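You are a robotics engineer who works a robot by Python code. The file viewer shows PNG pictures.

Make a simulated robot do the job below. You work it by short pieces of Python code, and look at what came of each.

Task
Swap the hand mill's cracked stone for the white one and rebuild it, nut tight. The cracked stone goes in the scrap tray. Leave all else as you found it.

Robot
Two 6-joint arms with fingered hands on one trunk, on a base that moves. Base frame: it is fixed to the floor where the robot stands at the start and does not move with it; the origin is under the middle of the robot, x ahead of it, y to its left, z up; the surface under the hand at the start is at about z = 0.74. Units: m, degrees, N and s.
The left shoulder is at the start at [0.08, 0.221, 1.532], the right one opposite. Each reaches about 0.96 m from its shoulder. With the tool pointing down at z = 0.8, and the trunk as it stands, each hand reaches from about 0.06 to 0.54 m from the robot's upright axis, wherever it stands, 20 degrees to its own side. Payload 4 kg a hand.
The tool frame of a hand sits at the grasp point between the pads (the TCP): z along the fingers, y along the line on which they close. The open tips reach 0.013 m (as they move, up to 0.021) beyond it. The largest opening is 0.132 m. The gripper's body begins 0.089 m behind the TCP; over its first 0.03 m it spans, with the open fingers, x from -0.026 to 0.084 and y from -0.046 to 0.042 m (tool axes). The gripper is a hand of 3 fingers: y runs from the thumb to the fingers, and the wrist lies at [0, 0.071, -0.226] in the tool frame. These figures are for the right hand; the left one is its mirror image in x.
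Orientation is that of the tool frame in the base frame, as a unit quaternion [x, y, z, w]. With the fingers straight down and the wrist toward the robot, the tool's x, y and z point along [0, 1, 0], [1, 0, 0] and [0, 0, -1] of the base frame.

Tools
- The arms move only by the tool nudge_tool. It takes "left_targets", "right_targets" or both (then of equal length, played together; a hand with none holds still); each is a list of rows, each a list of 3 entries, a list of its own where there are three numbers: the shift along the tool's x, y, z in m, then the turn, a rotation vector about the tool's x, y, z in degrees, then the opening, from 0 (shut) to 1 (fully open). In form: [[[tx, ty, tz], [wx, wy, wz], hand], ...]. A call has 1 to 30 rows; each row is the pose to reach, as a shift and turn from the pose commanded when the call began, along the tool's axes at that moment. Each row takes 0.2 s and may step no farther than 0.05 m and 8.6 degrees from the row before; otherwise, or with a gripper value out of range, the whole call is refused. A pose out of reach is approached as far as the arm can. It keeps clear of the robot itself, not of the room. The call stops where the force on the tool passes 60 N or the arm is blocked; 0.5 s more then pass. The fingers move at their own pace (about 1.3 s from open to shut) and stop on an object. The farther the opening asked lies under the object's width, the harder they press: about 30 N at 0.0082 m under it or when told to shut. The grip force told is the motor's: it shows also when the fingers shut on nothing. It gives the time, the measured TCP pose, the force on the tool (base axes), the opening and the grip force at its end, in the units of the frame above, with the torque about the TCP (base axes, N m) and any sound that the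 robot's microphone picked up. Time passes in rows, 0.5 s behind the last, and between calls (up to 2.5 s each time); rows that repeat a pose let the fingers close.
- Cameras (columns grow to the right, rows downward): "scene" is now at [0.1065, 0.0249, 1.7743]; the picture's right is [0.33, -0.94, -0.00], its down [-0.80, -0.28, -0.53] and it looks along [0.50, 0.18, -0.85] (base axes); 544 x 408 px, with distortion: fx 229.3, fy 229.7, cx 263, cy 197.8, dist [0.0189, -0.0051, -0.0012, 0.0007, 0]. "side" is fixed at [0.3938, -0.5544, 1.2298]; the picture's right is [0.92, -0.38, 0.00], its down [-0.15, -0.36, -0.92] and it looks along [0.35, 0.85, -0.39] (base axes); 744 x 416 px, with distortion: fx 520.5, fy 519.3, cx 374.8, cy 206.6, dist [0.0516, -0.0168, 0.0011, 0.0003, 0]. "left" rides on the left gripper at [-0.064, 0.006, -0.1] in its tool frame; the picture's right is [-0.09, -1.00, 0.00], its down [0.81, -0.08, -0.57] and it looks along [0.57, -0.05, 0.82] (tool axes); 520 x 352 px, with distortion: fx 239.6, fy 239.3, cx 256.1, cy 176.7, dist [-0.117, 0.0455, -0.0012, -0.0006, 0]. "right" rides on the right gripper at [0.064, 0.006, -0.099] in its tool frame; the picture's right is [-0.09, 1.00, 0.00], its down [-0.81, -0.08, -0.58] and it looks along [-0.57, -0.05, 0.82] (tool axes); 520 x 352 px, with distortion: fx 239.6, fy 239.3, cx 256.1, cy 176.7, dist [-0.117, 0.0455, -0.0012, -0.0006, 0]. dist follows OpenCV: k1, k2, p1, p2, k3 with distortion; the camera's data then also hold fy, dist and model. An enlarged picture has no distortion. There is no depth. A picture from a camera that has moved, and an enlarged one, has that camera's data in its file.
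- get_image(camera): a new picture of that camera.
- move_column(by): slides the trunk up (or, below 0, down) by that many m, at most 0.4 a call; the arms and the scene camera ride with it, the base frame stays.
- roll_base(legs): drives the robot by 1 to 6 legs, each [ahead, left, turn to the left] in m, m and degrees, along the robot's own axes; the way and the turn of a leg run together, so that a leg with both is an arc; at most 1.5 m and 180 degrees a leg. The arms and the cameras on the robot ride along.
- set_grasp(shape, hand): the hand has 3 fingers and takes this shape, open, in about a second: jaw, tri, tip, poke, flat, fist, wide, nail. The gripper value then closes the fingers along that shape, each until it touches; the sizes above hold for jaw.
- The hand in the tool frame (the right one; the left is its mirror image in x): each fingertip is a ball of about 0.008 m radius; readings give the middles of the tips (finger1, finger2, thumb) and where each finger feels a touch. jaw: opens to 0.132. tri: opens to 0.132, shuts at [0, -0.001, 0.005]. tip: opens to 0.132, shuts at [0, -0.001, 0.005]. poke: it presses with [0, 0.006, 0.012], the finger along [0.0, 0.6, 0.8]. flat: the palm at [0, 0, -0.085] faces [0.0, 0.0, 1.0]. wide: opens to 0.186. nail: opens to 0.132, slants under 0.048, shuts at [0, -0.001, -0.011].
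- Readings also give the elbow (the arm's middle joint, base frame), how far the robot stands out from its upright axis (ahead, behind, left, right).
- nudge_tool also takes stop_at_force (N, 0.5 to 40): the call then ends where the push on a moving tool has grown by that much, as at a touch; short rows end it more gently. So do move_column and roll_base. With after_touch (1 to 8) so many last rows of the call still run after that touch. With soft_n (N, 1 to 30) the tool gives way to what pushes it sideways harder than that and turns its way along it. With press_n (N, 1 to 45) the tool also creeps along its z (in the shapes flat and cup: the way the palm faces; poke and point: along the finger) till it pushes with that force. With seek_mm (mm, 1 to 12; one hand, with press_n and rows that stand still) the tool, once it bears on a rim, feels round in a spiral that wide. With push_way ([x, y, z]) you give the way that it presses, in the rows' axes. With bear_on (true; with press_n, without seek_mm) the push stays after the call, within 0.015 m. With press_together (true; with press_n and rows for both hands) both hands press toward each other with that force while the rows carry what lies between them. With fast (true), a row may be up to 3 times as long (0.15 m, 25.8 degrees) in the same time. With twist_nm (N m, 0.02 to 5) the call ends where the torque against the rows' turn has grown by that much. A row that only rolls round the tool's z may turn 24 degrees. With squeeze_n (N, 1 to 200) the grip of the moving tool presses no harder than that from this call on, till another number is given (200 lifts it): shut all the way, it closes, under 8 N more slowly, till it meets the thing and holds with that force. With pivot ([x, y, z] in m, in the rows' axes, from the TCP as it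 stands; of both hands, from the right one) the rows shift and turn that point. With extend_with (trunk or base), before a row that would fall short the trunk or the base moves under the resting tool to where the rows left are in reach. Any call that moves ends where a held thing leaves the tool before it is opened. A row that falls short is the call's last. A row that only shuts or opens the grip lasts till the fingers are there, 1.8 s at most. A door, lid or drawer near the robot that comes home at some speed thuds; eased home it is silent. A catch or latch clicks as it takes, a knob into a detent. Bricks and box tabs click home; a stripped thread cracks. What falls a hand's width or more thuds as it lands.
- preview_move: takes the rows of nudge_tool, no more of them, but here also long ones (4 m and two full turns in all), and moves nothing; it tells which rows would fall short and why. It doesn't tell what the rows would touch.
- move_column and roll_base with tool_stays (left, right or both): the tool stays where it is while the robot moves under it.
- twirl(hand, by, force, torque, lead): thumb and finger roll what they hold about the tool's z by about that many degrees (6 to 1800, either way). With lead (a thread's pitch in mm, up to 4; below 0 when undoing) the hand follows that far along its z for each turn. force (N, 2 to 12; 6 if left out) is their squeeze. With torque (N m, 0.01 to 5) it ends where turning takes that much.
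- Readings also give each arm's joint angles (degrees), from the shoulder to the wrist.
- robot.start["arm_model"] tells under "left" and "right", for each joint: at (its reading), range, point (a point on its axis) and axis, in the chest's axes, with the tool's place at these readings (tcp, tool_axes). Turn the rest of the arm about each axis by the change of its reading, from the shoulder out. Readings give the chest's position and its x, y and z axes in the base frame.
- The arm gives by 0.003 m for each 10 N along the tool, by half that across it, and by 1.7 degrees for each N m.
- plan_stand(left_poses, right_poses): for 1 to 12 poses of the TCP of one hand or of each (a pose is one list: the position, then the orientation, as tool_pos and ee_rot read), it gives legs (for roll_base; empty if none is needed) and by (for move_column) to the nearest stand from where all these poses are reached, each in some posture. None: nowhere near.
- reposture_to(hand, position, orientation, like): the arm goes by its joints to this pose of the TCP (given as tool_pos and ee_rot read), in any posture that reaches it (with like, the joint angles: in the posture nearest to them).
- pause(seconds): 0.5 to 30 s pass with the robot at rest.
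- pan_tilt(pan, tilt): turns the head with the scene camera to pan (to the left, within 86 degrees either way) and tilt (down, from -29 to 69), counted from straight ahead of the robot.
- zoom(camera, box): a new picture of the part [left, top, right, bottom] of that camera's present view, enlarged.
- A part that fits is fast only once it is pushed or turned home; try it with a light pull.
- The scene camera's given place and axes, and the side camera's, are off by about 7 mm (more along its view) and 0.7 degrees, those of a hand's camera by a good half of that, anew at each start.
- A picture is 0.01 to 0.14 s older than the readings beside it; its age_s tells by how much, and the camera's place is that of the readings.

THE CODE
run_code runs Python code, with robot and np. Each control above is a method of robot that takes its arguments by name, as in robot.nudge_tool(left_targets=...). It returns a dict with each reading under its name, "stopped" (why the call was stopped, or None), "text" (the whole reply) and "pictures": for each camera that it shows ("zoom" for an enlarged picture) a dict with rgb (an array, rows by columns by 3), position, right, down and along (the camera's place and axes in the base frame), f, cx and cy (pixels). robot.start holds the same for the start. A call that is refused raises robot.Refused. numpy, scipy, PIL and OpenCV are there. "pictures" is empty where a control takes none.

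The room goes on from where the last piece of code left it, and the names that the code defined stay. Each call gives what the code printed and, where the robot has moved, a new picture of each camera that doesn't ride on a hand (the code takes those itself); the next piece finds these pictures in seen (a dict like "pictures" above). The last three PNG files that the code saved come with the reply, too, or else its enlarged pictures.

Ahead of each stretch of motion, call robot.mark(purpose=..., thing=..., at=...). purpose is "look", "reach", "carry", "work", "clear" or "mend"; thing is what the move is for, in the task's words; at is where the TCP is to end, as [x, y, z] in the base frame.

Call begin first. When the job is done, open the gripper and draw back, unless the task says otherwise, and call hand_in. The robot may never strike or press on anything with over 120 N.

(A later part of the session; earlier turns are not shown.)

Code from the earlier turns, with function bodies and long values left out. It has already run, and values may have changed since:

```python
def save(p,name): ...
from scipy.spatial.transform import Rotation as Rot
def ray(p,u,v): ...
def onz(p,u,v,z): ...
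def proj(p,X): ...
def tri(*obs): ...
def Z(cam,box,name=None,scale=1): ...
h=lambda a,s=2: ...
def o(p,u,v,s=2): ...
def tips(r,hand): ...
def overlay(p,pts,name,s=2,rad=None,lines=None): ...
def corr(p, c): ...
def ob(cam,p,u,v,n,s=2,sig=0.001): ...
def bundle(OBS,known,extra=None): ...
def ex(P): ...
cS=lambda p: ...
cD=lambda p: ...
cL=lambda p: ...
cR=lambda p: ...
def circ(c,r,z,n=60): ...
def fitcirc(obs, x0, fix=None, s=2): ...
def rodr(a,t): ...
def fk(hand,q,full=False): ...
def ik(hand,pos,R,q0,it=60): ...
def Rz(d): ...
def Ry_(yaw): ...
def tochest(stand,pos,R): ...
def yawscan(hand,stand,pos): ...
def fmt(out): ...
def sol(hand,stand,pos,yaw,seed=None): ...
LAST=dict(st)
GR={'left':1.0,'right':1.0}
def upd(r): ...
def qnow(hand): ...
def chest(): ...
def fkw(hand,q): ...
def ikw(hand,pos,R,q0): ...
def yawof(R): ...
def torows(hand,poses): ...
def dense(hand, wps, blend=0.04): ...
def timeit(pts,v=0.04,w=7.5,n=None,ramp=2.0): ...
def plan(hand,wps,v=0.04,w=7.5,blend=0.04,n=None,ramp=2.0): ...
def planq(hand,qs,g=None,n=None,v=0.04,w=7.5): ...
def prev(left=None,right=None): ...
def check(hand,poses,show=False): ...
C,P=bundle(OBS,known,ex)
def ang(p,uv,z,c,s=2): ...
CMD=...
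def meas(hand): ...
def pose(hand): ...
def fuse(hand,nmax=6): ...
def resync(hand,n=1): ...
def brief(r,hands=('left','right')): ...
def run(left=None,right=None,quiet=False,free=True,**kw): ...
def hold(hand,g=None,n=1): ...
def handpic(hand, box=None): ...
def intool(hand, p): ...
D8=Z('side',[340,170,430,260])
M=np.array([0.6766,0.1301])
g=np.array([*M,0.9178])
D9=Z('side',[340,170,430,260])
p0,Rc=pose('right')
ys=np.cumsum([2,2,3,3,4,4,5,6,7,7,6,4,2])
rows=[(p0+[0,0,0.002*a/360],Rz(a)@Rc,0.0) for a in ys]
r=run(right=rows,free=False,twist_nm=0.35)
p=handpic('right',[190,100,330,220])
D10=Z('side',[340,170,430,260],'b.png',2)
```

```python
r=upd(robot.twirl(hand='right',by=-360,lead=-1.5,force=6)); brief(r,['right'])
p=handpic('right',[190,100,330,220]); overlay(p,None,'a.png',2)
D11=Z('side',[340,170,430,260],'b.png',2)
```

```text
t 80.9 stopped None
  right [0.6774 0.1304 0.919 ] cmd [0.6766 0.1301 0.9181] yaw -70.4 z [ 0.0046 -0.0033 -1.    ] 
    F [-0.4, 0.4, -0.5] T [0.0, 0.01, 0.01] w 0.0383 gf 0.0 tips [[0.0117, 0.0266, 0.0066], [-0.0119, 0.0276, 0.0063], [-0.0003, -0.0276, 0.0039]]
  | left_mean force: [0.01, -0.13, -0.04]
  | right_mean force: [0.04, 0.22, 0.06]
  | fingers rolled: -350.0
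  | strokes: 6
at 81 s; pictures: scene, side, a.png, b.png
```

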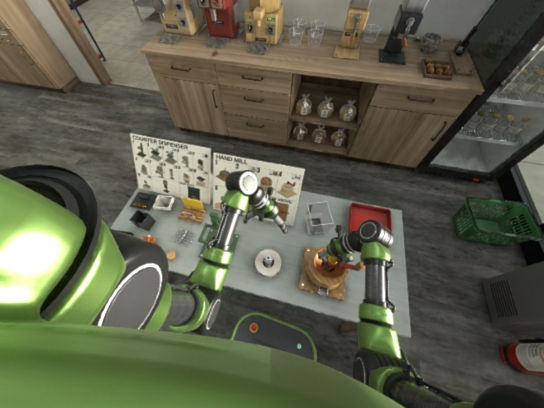

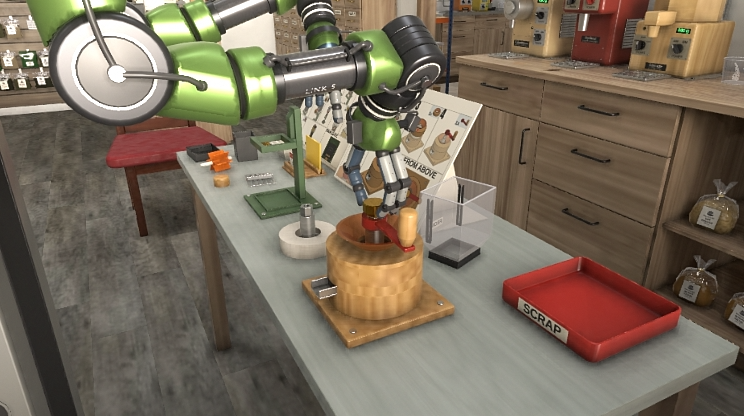

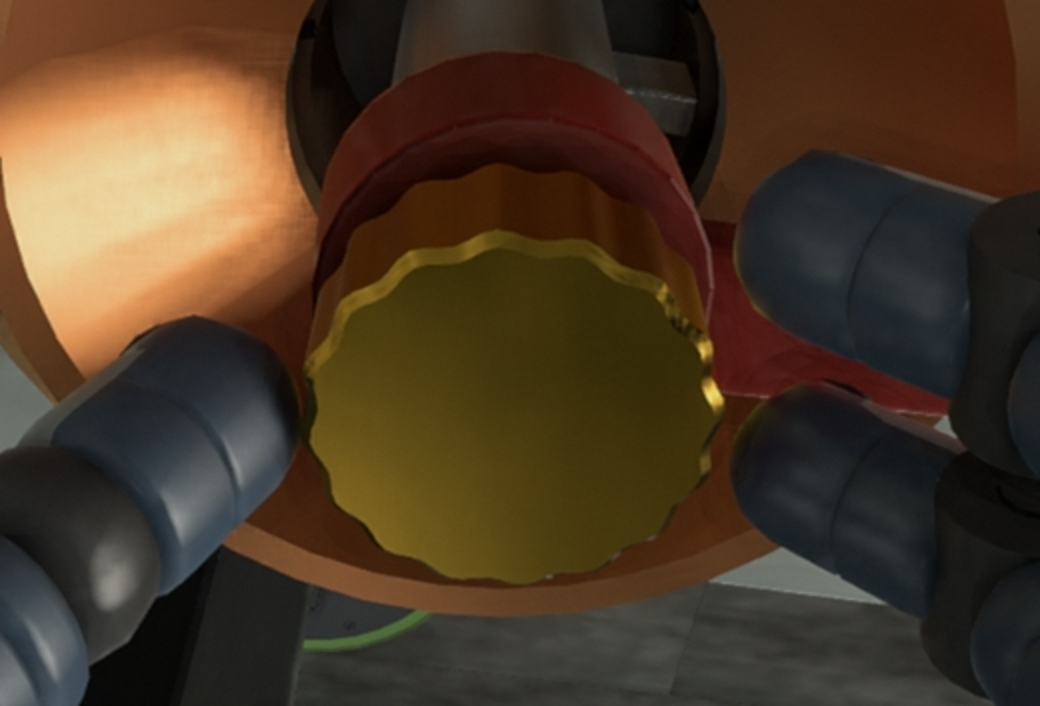

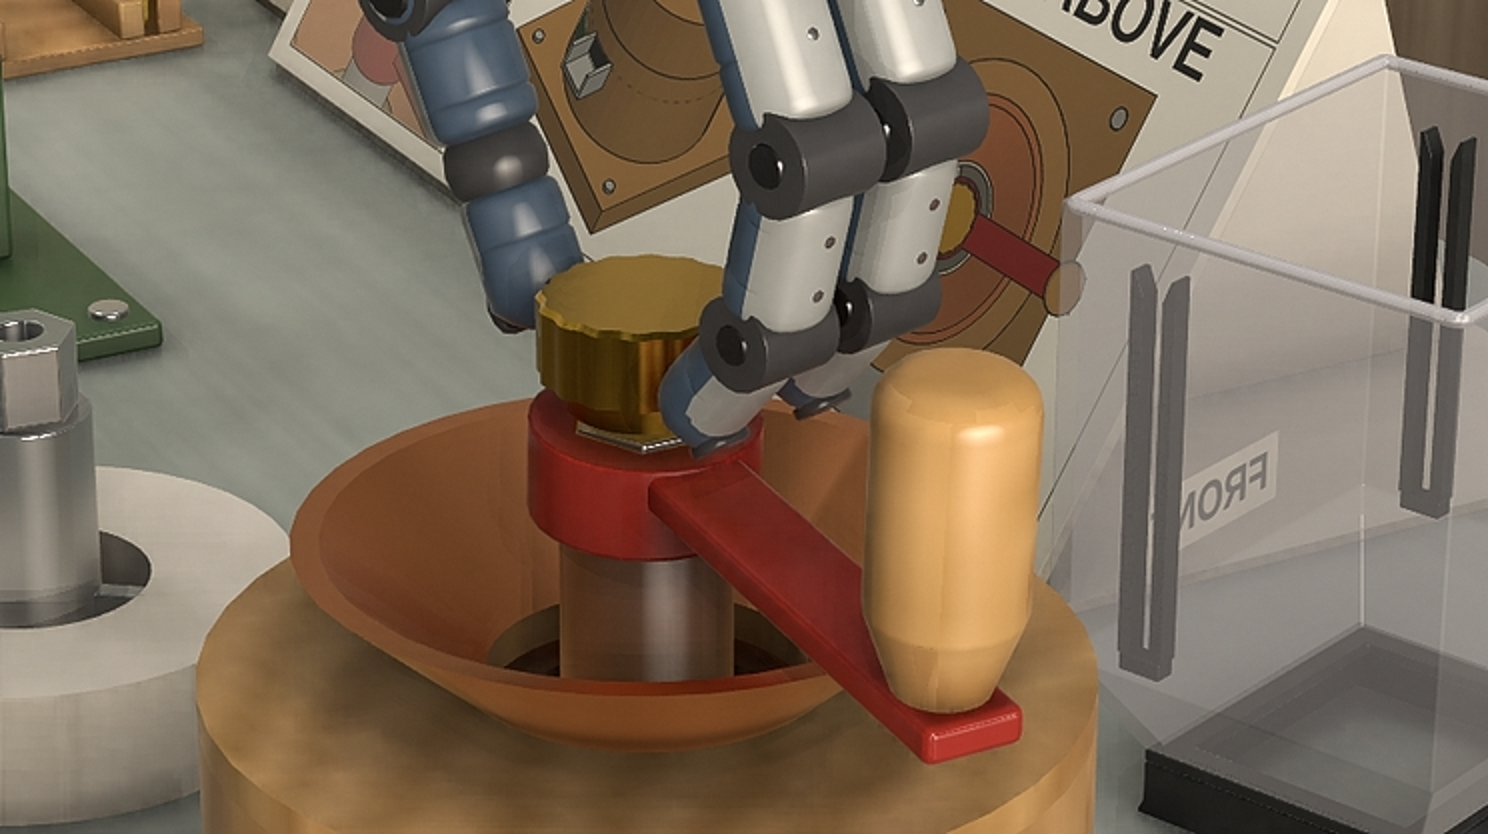

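```python
CMD['right']=[np.array([0.6768,0.1302,0.9190]),meas('right')[1],3]; GR['right']=0.35
NUT={'deg':405.0,'z':0.9195}
def ease(n):
    k=np.arange(n)+0.5; vv=np.minimum(1,np.minimum(k,n-k)/1.5); return np.cumsum(vv)/vv.sum()
def stroke(y0,y1,pull,first=False,nback=6,nturn=7,op=0.42,sq=15,**kw):
    p,R=pose('right'); ya=yawof(R); rows=[]; base=np.array([*M,NUT['z']])
    if GR['right']<0.1: rows.append((p,R,op))
    for s in ease(nback): rows.append((p+(base-p)*s,Ry_(ya+(y0-ya)*s),op))
    rows.append((base,Ry_(y0),0.0))
    dz=0.0015*(y1-y0)/360
    for s in ease(nturn): rows.append((base+[0,0,(dz+pull)*s],Ry_(y0+(y1-y0)*s),0.0))
    rows+=[rows[-1]]*2
    r=run(right=rows,free=False,quiet=True,squeeze_n=sq,**kw)
    got=(yawof(meas('right')[1])-y0) if r['stopped'] else (y1-y0)
    NUT['deg']+=got; NUT['z']+=0.0015*got/360
    print('t',r['t'],r['stopped'],'deg',round(NUT['deg']),meas('right')[0],'yaw %.1f'%yawof(meas('right')[1]),'F',r.get('right_mean force',r['right_contact_force']),'T',r['right_torque'],'w',r['right_grip_width'],[l for l in r['text'].split('\n') if 'sound' in l or 'heard' in l or 'short' in l])
    return r
r=stroke(-148,-58,0.0015); print(r['text'])
D11=Z('side',[340,170,430,260],'b.png',2)
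```

```text
t 85.8 None deg 495 [0.6781 0.1311 0.9201] yaw -58.1 F [0.18, 1.3, -1.75] T [0.01, 0.01, -0.03] w 0.0274 []
t: 85.8
left_tool_pos: [0.6902, 0.4007, 1.0101]
left_ee_rot: [0.0, 1.0, 0.001, 0.0]
left_contact_force: [1.0, -0.1, 0.6]
left_mean force: [-0.53, -0.41, -0.09]
left_torque: [-0.03, -0.01, -0.01]
left_grip_width: 0.1319
left_finger_force: 0.0
left_shape: jaw
left_fingertips: [[-0.0118, 0.075, 0.0047], [0.0121, 0.0743, 0.0052], [0.0003, -0.0754, 0.0043]]
left_joint angles: [1.2, -1.4, 0.0, 111.4, 41.8, -106.0, 102.1]
left_elbow: [0.3532, 0.462, 1.1545]
right_tool_pos: [0.6781, 0.1311, 0.9201]
right_ee_rot: [0.961, 0.275, -0.001, 0.001]
right_contact_force: [0.8, 0.3, -1.8]
right_mean force: [0.18, 1.3, -1.75]
right_torque: [0.01, 0.01, -0.03]
right_grip_width: 0.0274
right_finger_force: 15.4
right_shape: tip
right_fingertips: [[0.0125, 0.0204, 0.0053], [-0.0124, 0.0198, 0.0049], [-0.0002, -0.0243, 0.004]]
right_touch: [[0.01, 0.0146, 0.0043], [-0.0094, 0.0149, 0.0051], [-0.0004, -0.0183, 0.0027]]
right_joint angles: [-7.1, 1.4, 0.0, 93.1, 38.0, -109.0, 73.5]
right_elbow: [0.3703, 0.0264, 1.1573]
right joints allow a turn about the tool's z of: [100.0, -10.0]
trunk travel left (down, up): [-0.784, 0.056]
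robot x, y, heading: [0.2432, 0.2421, 0.1]
stands out: [0.535, 0.29, 0.294, 0.3]
chest position: [0.2474, 0.2423, 1.5317]
chest axes: [[1.0, 0.0036, -0.0022], [-0.0036, 1.0, -0.0003], [0.0022, 0.0003, 1.0]]
head pan, tilt: [19.4, 57.5]
at 86 s; pictures: scene, side, b.png
```

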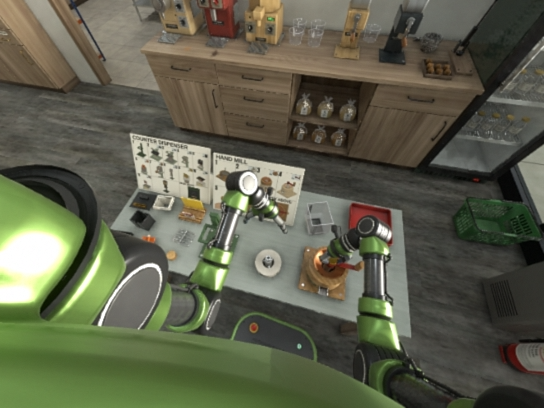

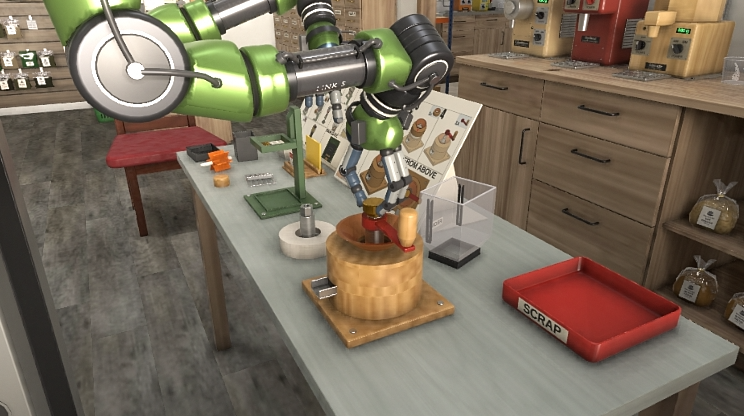

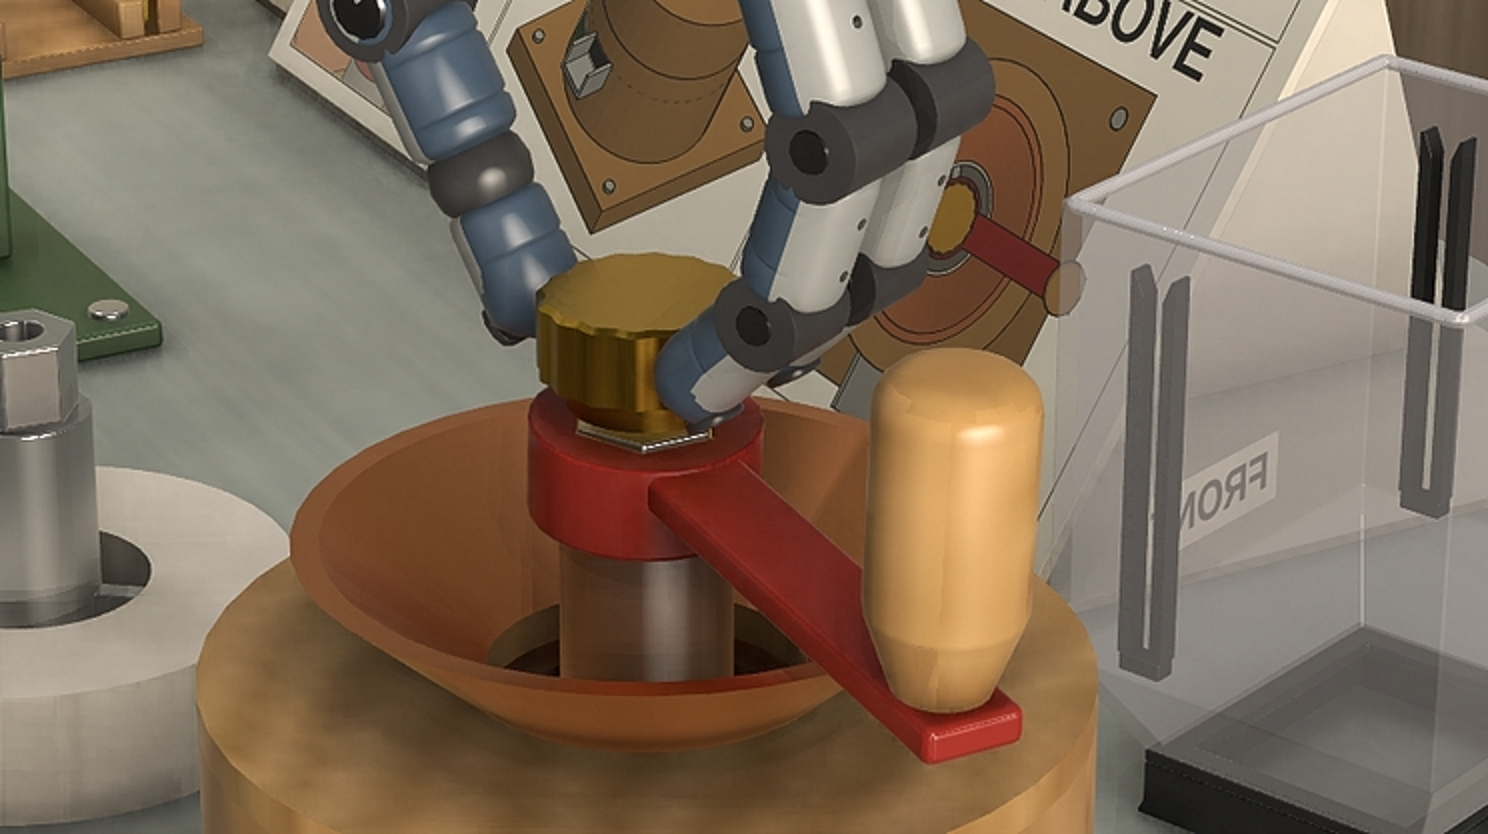

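```python
def nutrow(p):
    a=p['rgb'].astype(float)[100:170,312:330].mean(1)
    y=(a[:,0]-a[:,2])/(a.sum(1)+1)
    y0,y1=np.median(y[:8]),np.median(y[42:50]); th=(y0+y1)/2
    idx=np.where(y[:50]<th)[0]; i=idx[-1]
    return 100+i+(th-y[i])/(y[i+1]-y[i])
ref=nutrow(D9 if False else D10)
print('rows',nutrow(D10),nutrow(D11))
PXMM=2.8
last=nutrow(D11)
for k in range(8):
    r=stroke(-148,-58,0.0025)
    D11=Z('side',[340,170,430,260],'b.png',2); n_=nutrow(D11)
    print('   rise mm',round((ref-n_)/PXMM+0.23,2),'expected',round(NUT['deg']/360*1.5,2))
    free=(last-n_)/PXMM>1.2 or r.get('right_mean force',[0,0,0])[2]>-1.5; last=n_
    if r['stopped'] or free: break
```

```text
rows 131.6747460771581 126.81946728718317
t 91.6 None deg 585 [0.6775 0.1305 0.9205] yaw -57.8 F [-0.29, 1.72, -5.34] T [0.0, 0.03, -0.04] w 0.0289 []
   rise mm 2.34 expected 2.44
t 98.0 None deg 675 [0.6775 0.1316 0.9215] yaw -58.2 F [0.26, 3.78, -4.36] T [0.05, 0.0, -0.02] w 0.0275 []
   rise mm 2.68 expected 2.81
t 104.8 None deg 765 [0.6776 0.1316 0.9215] yaw -58.0 F [-0.13, 1.73, -5.45] T [0.03, -0.02, -0.03] w 0.028 []
   rise mm 3.04 expected 3.19
t 111.2 None deg 855 [0.6775 0.1313 0.9216] yaw -58.2 F [0.11, 4.12, -2.42] T [0.02, 0.01, -0.01] w 0.0287 []
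   rise mm 3.41 expected 3.56
t 118.2 None deg 945 [0.678  0.1308 0.9216] yaw -58.0 F [0.35, 1.49, -3.63] T [0.03, 0.03, 0.01] w 0.0292 []
   rise mm 3.77 expected 3.94
t 124.0 None deg 1035 [0.6778 0.1306 0.9218] yaw -57.8 F [0.87, -0.33, -4.88] T [0.01, 0.0, -0.01] w 0.0285 []
   rise mm 4.12 expected 4.31
t 130.8 None deg 1125 [0.6778 0.1311 0.9219] yaw -58.2 F [0.25, 1.78, -4.51] T [-0.03, 0.01, -0.02] w 0.0286 []
   rise mm 4.5 expected 4.69
t 137.2 None deg 1215 [0.6775 0.1302 0.9238] yaw -58.1 F [0.97, 1.01, -5.92] T [0.03, 0.01, -0.06] w 0.028 []
   rise mm 4.86 expected 5.06
at 137 s; pictures: scene, side, b.png
```

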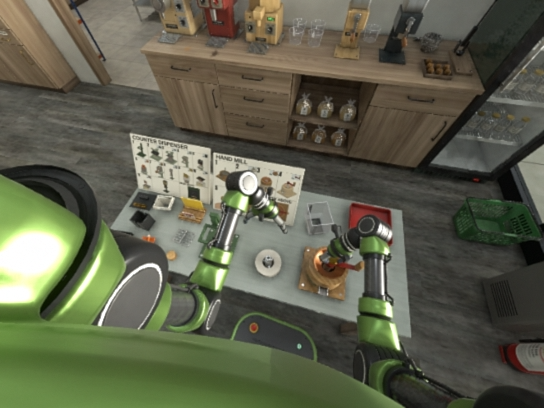

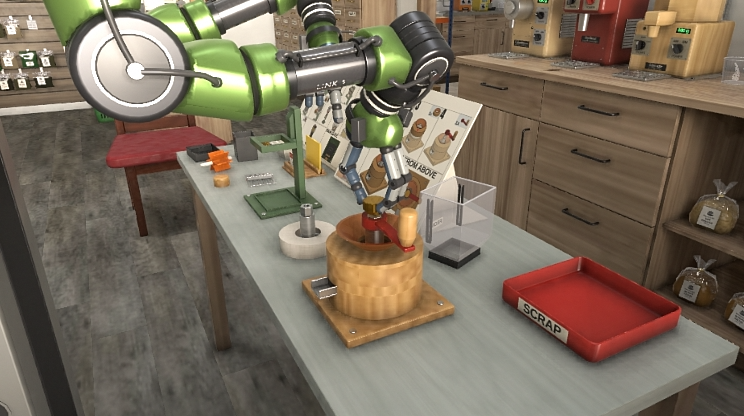

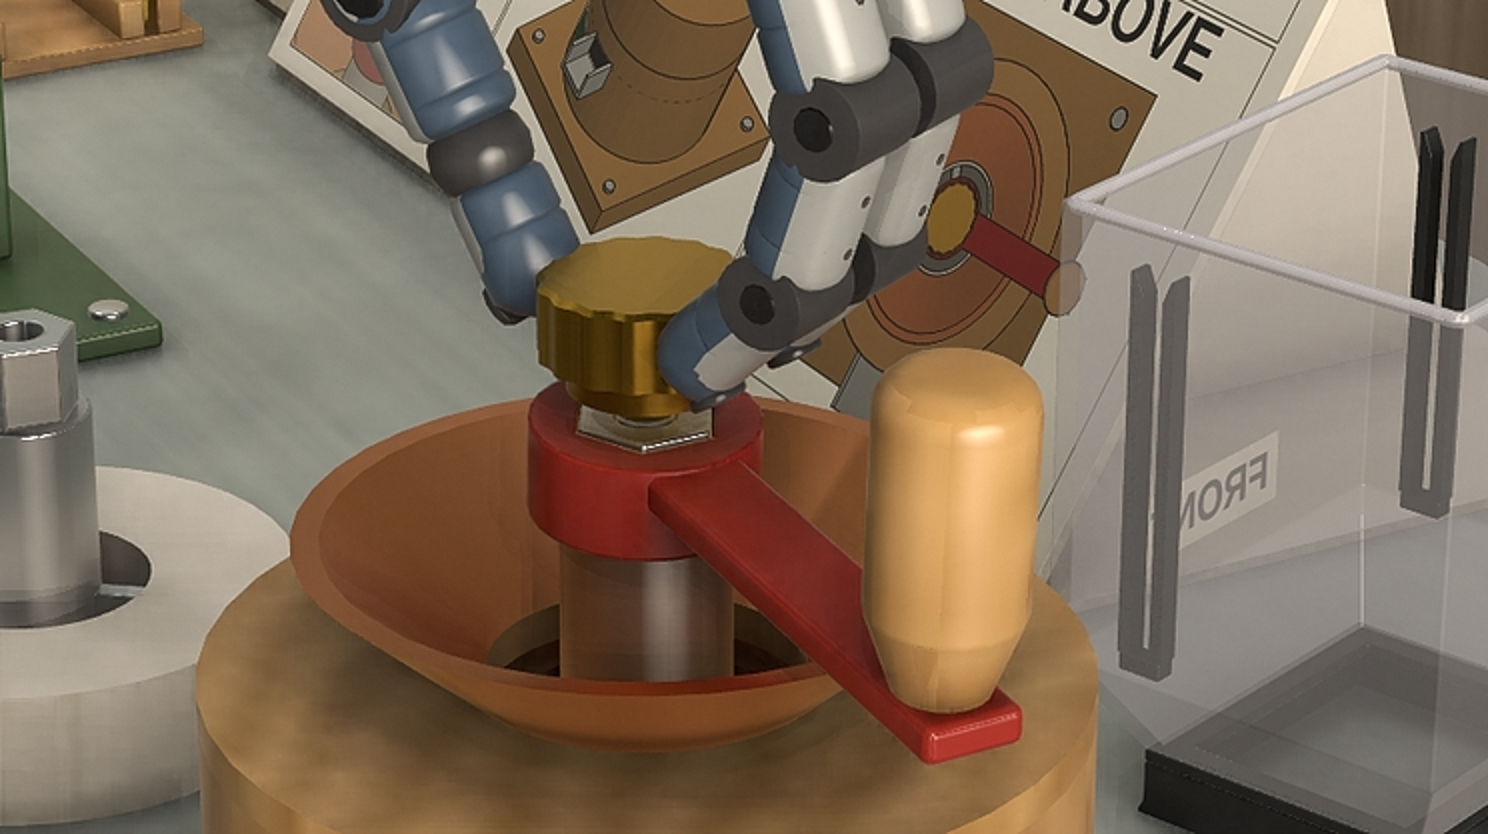

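```python
def nutrow(p,guess):
    g0=int(guess)-16
    a=p['rgb'].astype(float)[g0:g0+32,312:330].mean(1)
    y=(a[:,0]-a[:,2])/(a.sum(1)+1)
    y0,y1=np.median(y[:4]),np.median(y[22:30]); th=(y0+y1)/2
    idx=np.where(y[:28]<th)[0]; i=idx[-1]
    return g0+i+(th-y[i])/(y[i+1]-y[i])
print(last,nutrow(D11,last))
for k in range(10):
    r=stroke(-148,-58,0.0025)
    D11=Z('side',[340,170,430,260],'b.png',2); n_=nutrow(D11,last)
    print('   rise mm',round((ref-n_)/PXMM+0.23,2),'expected',round(NUT['deg']/360*1.5,2))
    free=(last-n_)/PXMM>1.0 or r.get('right_mean force',[0,0,0])[2]>-1.5; last=n_
    if r['stopped'] or free: break
```

```text
118.71252001672299 118.69693186749669
t 143.2 None deg 1305 [0.6772 0.1307 0.9241] yaw -58.2 F [0.25, 1.77, -3.61] T [0.0, -0.03, -0.03] w 0.028 []
   rise mm 5.22 expected 5.44
t 149.4 None deg 1395 [0.6777 0.1314 0.9245] yaw -58.1 F [0.42, 1.7, -5.53] T [0.01, 0.01, -0.02] w 0.0281 []
   rise mm 5.52 expected 5.81
t 155.7 None deg 1485 [0.678  0.1309 0.9264] yaw -58.0 F [-0.61, 0.24, -1.11] T [0.0, 0.01, -0.03] w 0.0299 []
   rise mm 8.42 expected 6.19
at 156 s; pictures: scene, side, b.png
```

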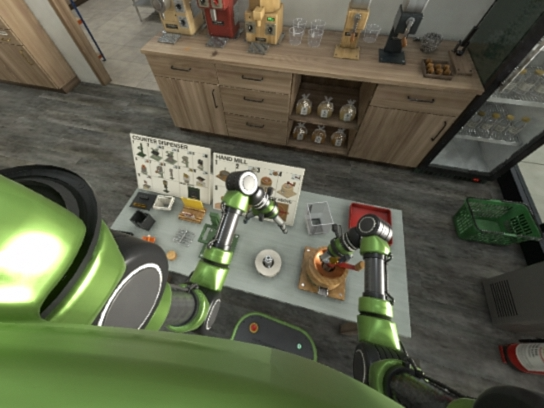

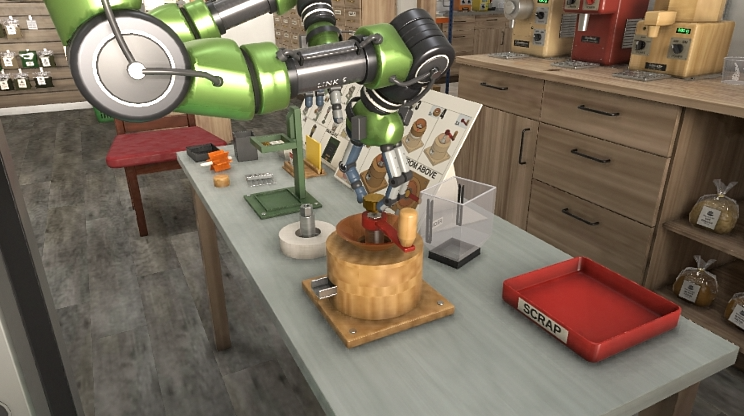

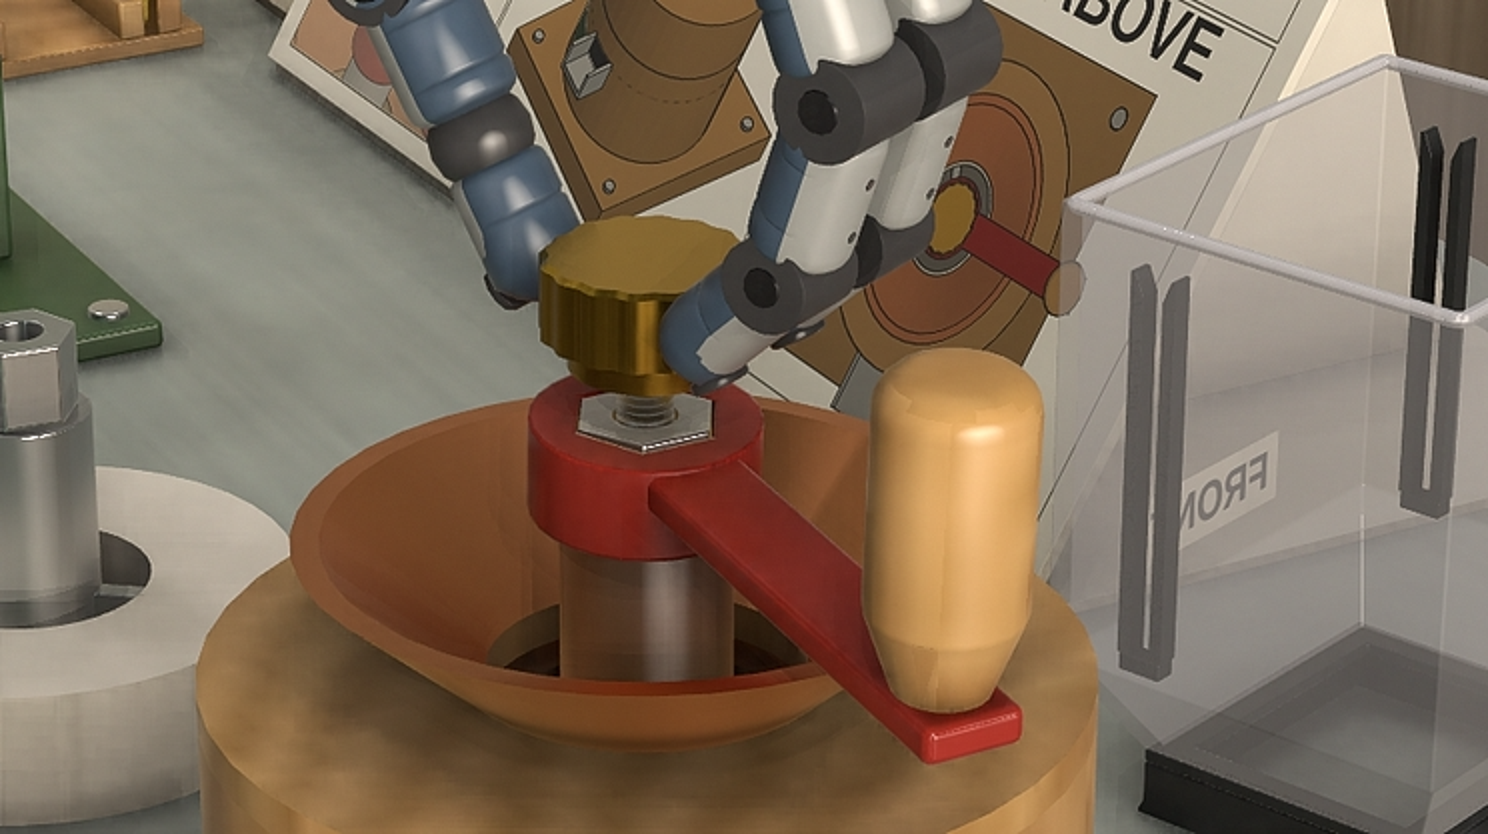

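```python
NUTREF=intool('right',handpic('right',[190,100,330,220])); overlay(NUTREF,None,'a.png',2)
off=np.array([0.001,0.0008,0]); CMD['right'][0]+=off; CMD['right'][2]=5; M=M+off[:2]
NUTFREE=(pose('right')[0].copy(),list(LAST['right_fingertips']),LAST['right_touch'])
NP=np.array([0.60,-0.07])
robot.mark(purpose='carry',thing='nut: to the table',at=[*NP,0.759])
rows=plan('right',[([*M,0.945],-62),([*M,0.98],-75),([*NP,0.965],-100),([*NP,0.768],-105)],v=0.035,blend=[0.01,0.025,0.08])
check('right',rows,True)
r=run(right=rows)
```

```text
[0.678 0.131 0.935] -60 0 [  -7.    1.   96.   39. -110.   76.] 0.0002
[0.678 0.131 0.953] -65 0 [  -7.    0.  100.   40. -109.   82.] 0.0
[0.677 0.13  0.972] -72 0 [  -6.   -1.  104.   41. -108.   90.] 0.0
[0.668 0.107 0.978] -78 0 [  -2.   -3.  108.   42. -107.   92.] 0.0
[0.656 0.076 0.976] -82 0 [   3.   -6.  110.   42. -108.   91.] 0.0
[0.645 0.046 0.974] -86 0 [   8.   -8.  112.   41. -109.   89.] 0.0
[0.633 0.015 0.971] -89 0 [  14.  -10.  113.   41. -110.   87.] 0.0
[ 0.621 -0.015  0.968] -93 0 [  20.  -11.  113.   41. -111.   85.] 0.0
[ 0.611 -0.042  0.955] -97 0 [  26.  -11.  112.   40. -110.   82.] 0.0
[ 0.603 -0.062  0.93 ] -100 0 [  30.  -12.  108.   39. -108.   78.] 0.0
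[ 0.6   -0.069  0.898] -102 0 [  32.  -12.  102.   38. -104.   75.] 0.0
[ 0.6   -0.07   0.866] -103 0 [ 32. -11.  96.  38. -99.  72.] 0.0
[ 0.6   -0.07   0.833] -103 0 [ 32. -10.  90.  38. -94.  69.] 0.0
[ 0.6   -0.07   0.801] -104 0 [ 32.  -8.  83.  38. -89.  66.] 0.0
[ 0.6   -0.07   0.776] -105 0 [ 32.  -7.  77.  38. -85.  64.] 0.0
[ 0.6   -0.07   0.768] -105 0 [ 32.  -6.  75.  38. -84.  63.] 0.0001
right 16 rows, worst 0.0002 min [  -7.  -12.   75.   38. -111.   63.] max [ 32.   1. 113.  42. -84.  92.]
t 159.4 stopped None
  right [ 0.6011 -0.0718  0.7676] cmd [ 0.6002 -0.0703  0.7679] yaw -105.1 z [ 0. -0. -1.] 
    F [-0.5, -0.7, -1.9] T [-0.01, 0.01, 0.03] w 0.0299 gf 15.4 tips [[0.0126, 0.0193, 0.0047], [-0.0122, 0.0195, 0.0047], [-0.0002, -0.0233, 0.0027]]
  | right_touch: [[0.0095, 0.0158, 0.0039], [-0.0093, 0.016, 0.0044], [0.0001, -0.0174, 0.0031]]
  | right joints allow a turn about the tool's z of: [80.0, -250.0]
at 159 s; pictures: scene, side, a.png
```

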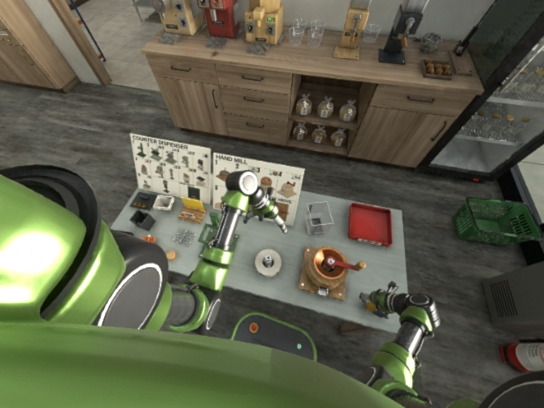

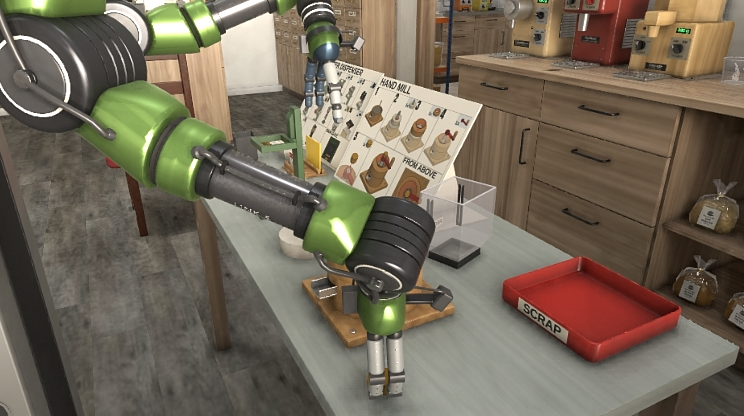

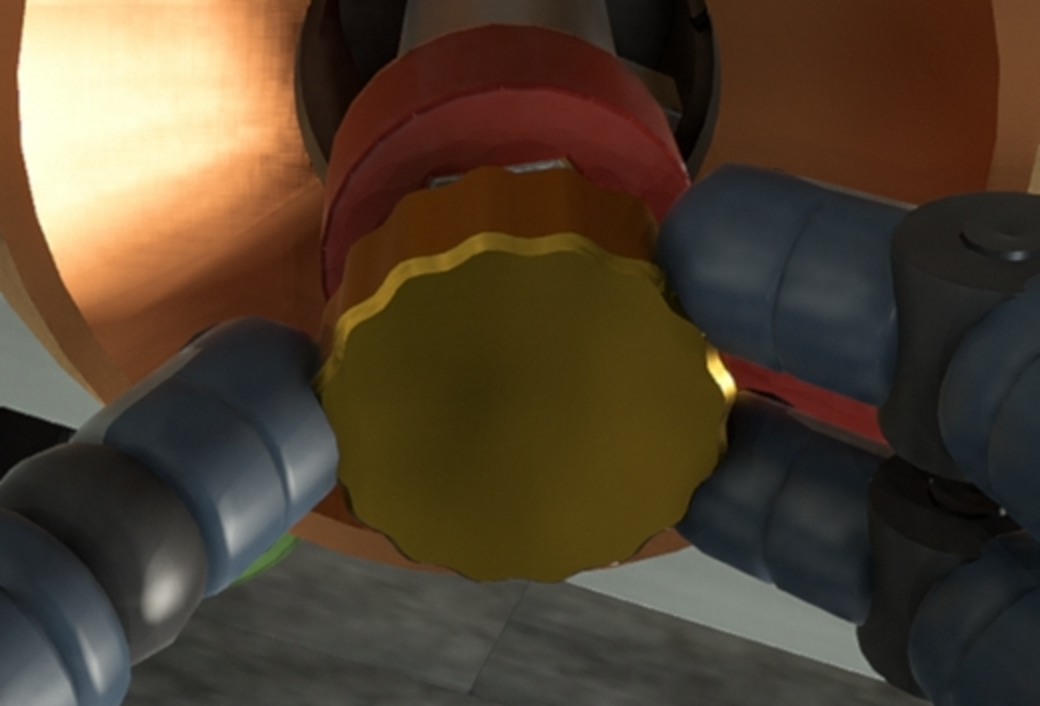

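```python
def down(hand,dist,step=0.003,f=2.5,**kw):
    p,R=pose(hand); n=int(np.ceil(dist/step)); rows=[(p-[0,0,dist*(i+1)/n],R,GR[hand]) for i in range(n)]
    old=[a.copy() if hasattr(a,'copy') else a for a in CMD[hand]]
    r=run(**{hand:rows},stop_at_force=f,free=False,quiet=True,**kw)
    if r['stopped']:
        m=meas(hand)[0]; CMD[hand]=[np.r_[old[0][:2]*0.75+m[:2]*0.25,m[2]],old[1],3]
    brief(r,[hand]); return r
r=down('right',0.016)
p=handpic('right',[190,100,330,220]); overlay(p,None,'a.png',2)
```

```text
t 161.1 stopped stopped in row 6 (right hand): the force on the tool changed by as much as was asked; the commanded pose now lies on the row's line, as far along as the tool got
  right [ 0.6006 -0.0712  0.7589] cmd [ 0.6003 -0.0705  0.7589] yaw -105.1 z [-0.0022 -0.0017 -1.    ] 
    F [-0.3, 0.2, -0.5] T [0.01, 0.01, -0.03] w 0.03 gf 14.7 tips [[0.0124, 0.0198, 0.0043], [-0.0122, 0.0195, 0.0047], [-0.0002, -0.0233, 0.0027]]
  | right_touch: [[0.0089, 0.0161, 0.0033], [-0.0096, 0.0147, 0.0043], [-0.0004, -0.017, 0.0018]]
  | right joints allow a turn about the tool's z of: [80.0, -250.0]
  | stopped in row 6 (right hand): the force on the tool changed by as much as was asked; the commanded pose now lies on the row's line, as far along as the tool got
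at 161 s; pictures: scene, side, a.png
```

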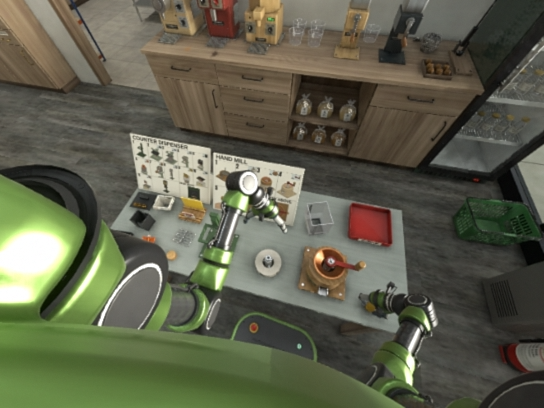

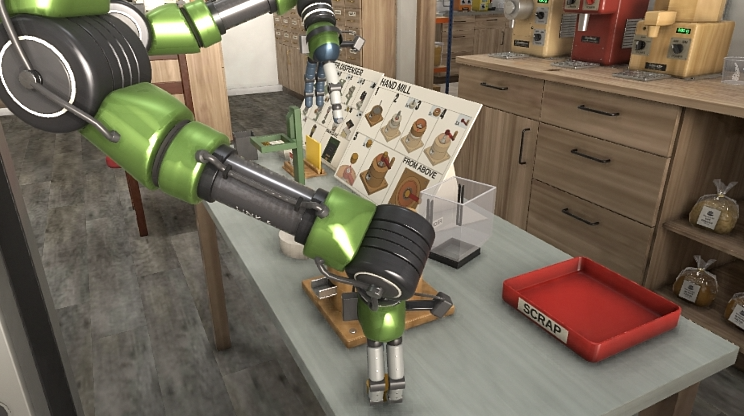

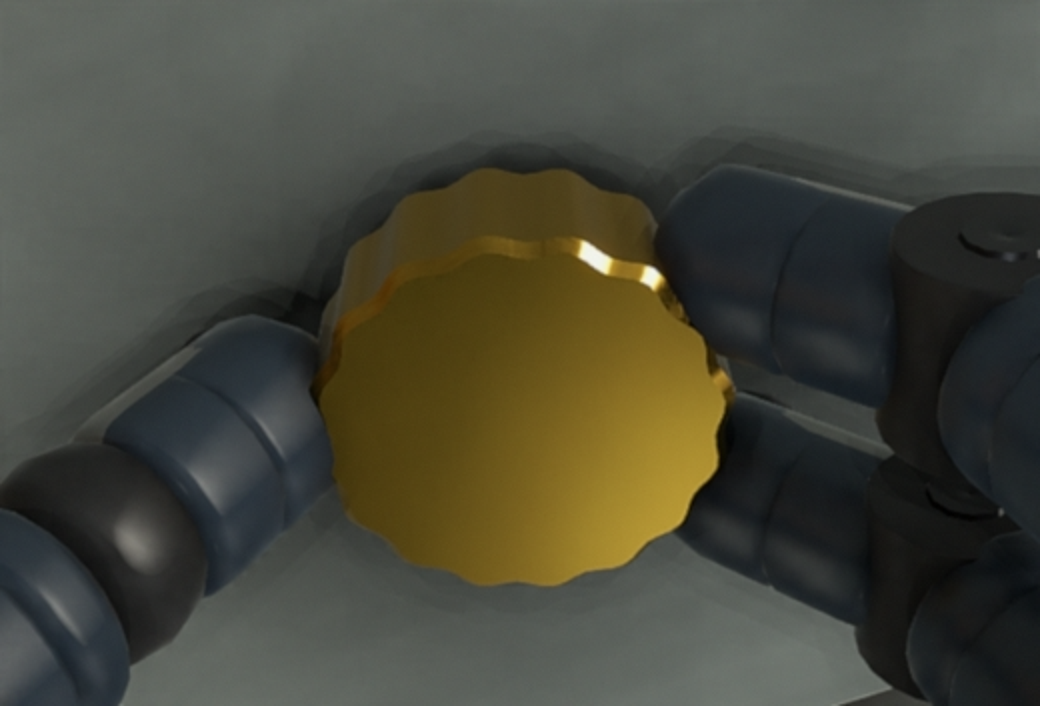

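```python
NUTPARK=pose('right')
p,R=pose('right')
robot.mark(purpose='clear',thing='nut',at=[0.73,-0.11,0.975])
rows=hold('right',0.45); GR['right']=0.45
rows+=plan('right',[(p+[0,0,0.06],None,0.5),([0.73,-0.11,0.975],-108,1.0)],v=0.04,blend=0.035)
check('right',rows)
r=run(right=rows)
CMD['left'][0]=np.array([0.6890,0.4011,1.0110]); CMD['left'][2]=4
robot.mark(purpose='reach',thing='crank',at=[*M,0.893])
rows=plan('left',[([*M,0.985],52,0.55),([*M,0.935],45,0.5)],v=0.035,blend=0.04)
check('left',rows,True)
r=run(left=rows)
p=handpic('left'); overlay(p,tips(LAST,'left'),'a.png',3,0.008,lines=[circ(M,0.02,0.898),circ(M,0.061,0.877)])
D12=Z('side',[340,170,430,260]); overlay(cD(D12),tips(LAST,'left'),'b.png',2,0.008)
L4=intool('left',handpic('left',[190,80,330,200])); overlay(L4,None,'c.png',2)
```

```text
right 10 rows, worst 0.0001 min [  28.   -8.   72.   38. -105.   62.] max [ 32.   8.  94.  41. -83.  91.]
t 164.6 stopped None
  right [ 0.7284 -0.1103  0.9741] cmd [ 0.7296 -0.1101  0.9748] yaw -107.9 z [-0.0023 -0.0017 -1.    ] 
    F [0.3, -0.4, -0.6] T [0.01, 0.01, -0.01] w 0.1318 gf 0.1 tips [[0.011, 0.0736, 0.0042], [-0.0118, 0.0746, 0.0053], [-0.0001, -0.075, 0.004]]
  | right joints allow a turn about the tool's z of: [80.0, -10.0]
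[0.689 0.393 1.01 ] 89 0 [  -0.   -1.  111.   42. -106.  102.] 0.0001
[0.688 0.367 1.008] 85 0 [  -4.   -0.  110.   42. -105.  102.] 0.0
[0.686 0.333 1.004] 80 0 [  -9.    1.  108.   42. -105.  102.] 0.0
[0.685 0.299 1.001] 76 0 [ -14.    2.  106.   41. -104.  102.] 0.0
[0.683 0.265 0.998] 71 0 [ -19.    4.  103.   41. -103.  101.] 0.0
[0.682 0.231 0.995] 66 0 [ -24.    7.   99.   41. -103.  100.] 0.0
[0.68  0.197 0.991] 61 0 [ -28.   10.   95.   41. -102.   99.] 0.0
[0.679 0.163 0.988] 56 0 [ -32.   13.   90.   41. -101.   97.] 0.0
[0.678 0.136 0.969] 50 0 [ -35.   16.   83.   41. -100.   91.] 0.0
[0.678 0.131 0.944] 46 0 [-35.  17.  77.  40. -99.  86.] 0.0
[0.678 0.131 0.935] 45 0 [-35.  17.  75.  40. -98.  84.] 0.0001
left 11 rows, worst 0.0001 min [ -35.   -1.   75.   40. -106.   84.] max [ -0.  17. 111.  42. -98. 102.]
t 167.8 stopped None
  left [0.6773 0.1301 0.9343] cmd [0.6775 0.1307 0.9349] yaw 45.1 z [ 0.  0. -1.] 
    F [-0.5, 0.2, 0.7] T [-0.02, 0.0, 0.01] w 0.0656 gf 0.1 tips [[-0.0115, 0.0415, 0.0051], [0.0128, 0.0411, 0.0045], [0.0002, -0.042, 0.0041]]
  | left joints allow a turn about the tool's z of: [30.0, -80.0]
at 168 s; pictures: scene, side, a.png, b.png, c.png
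```

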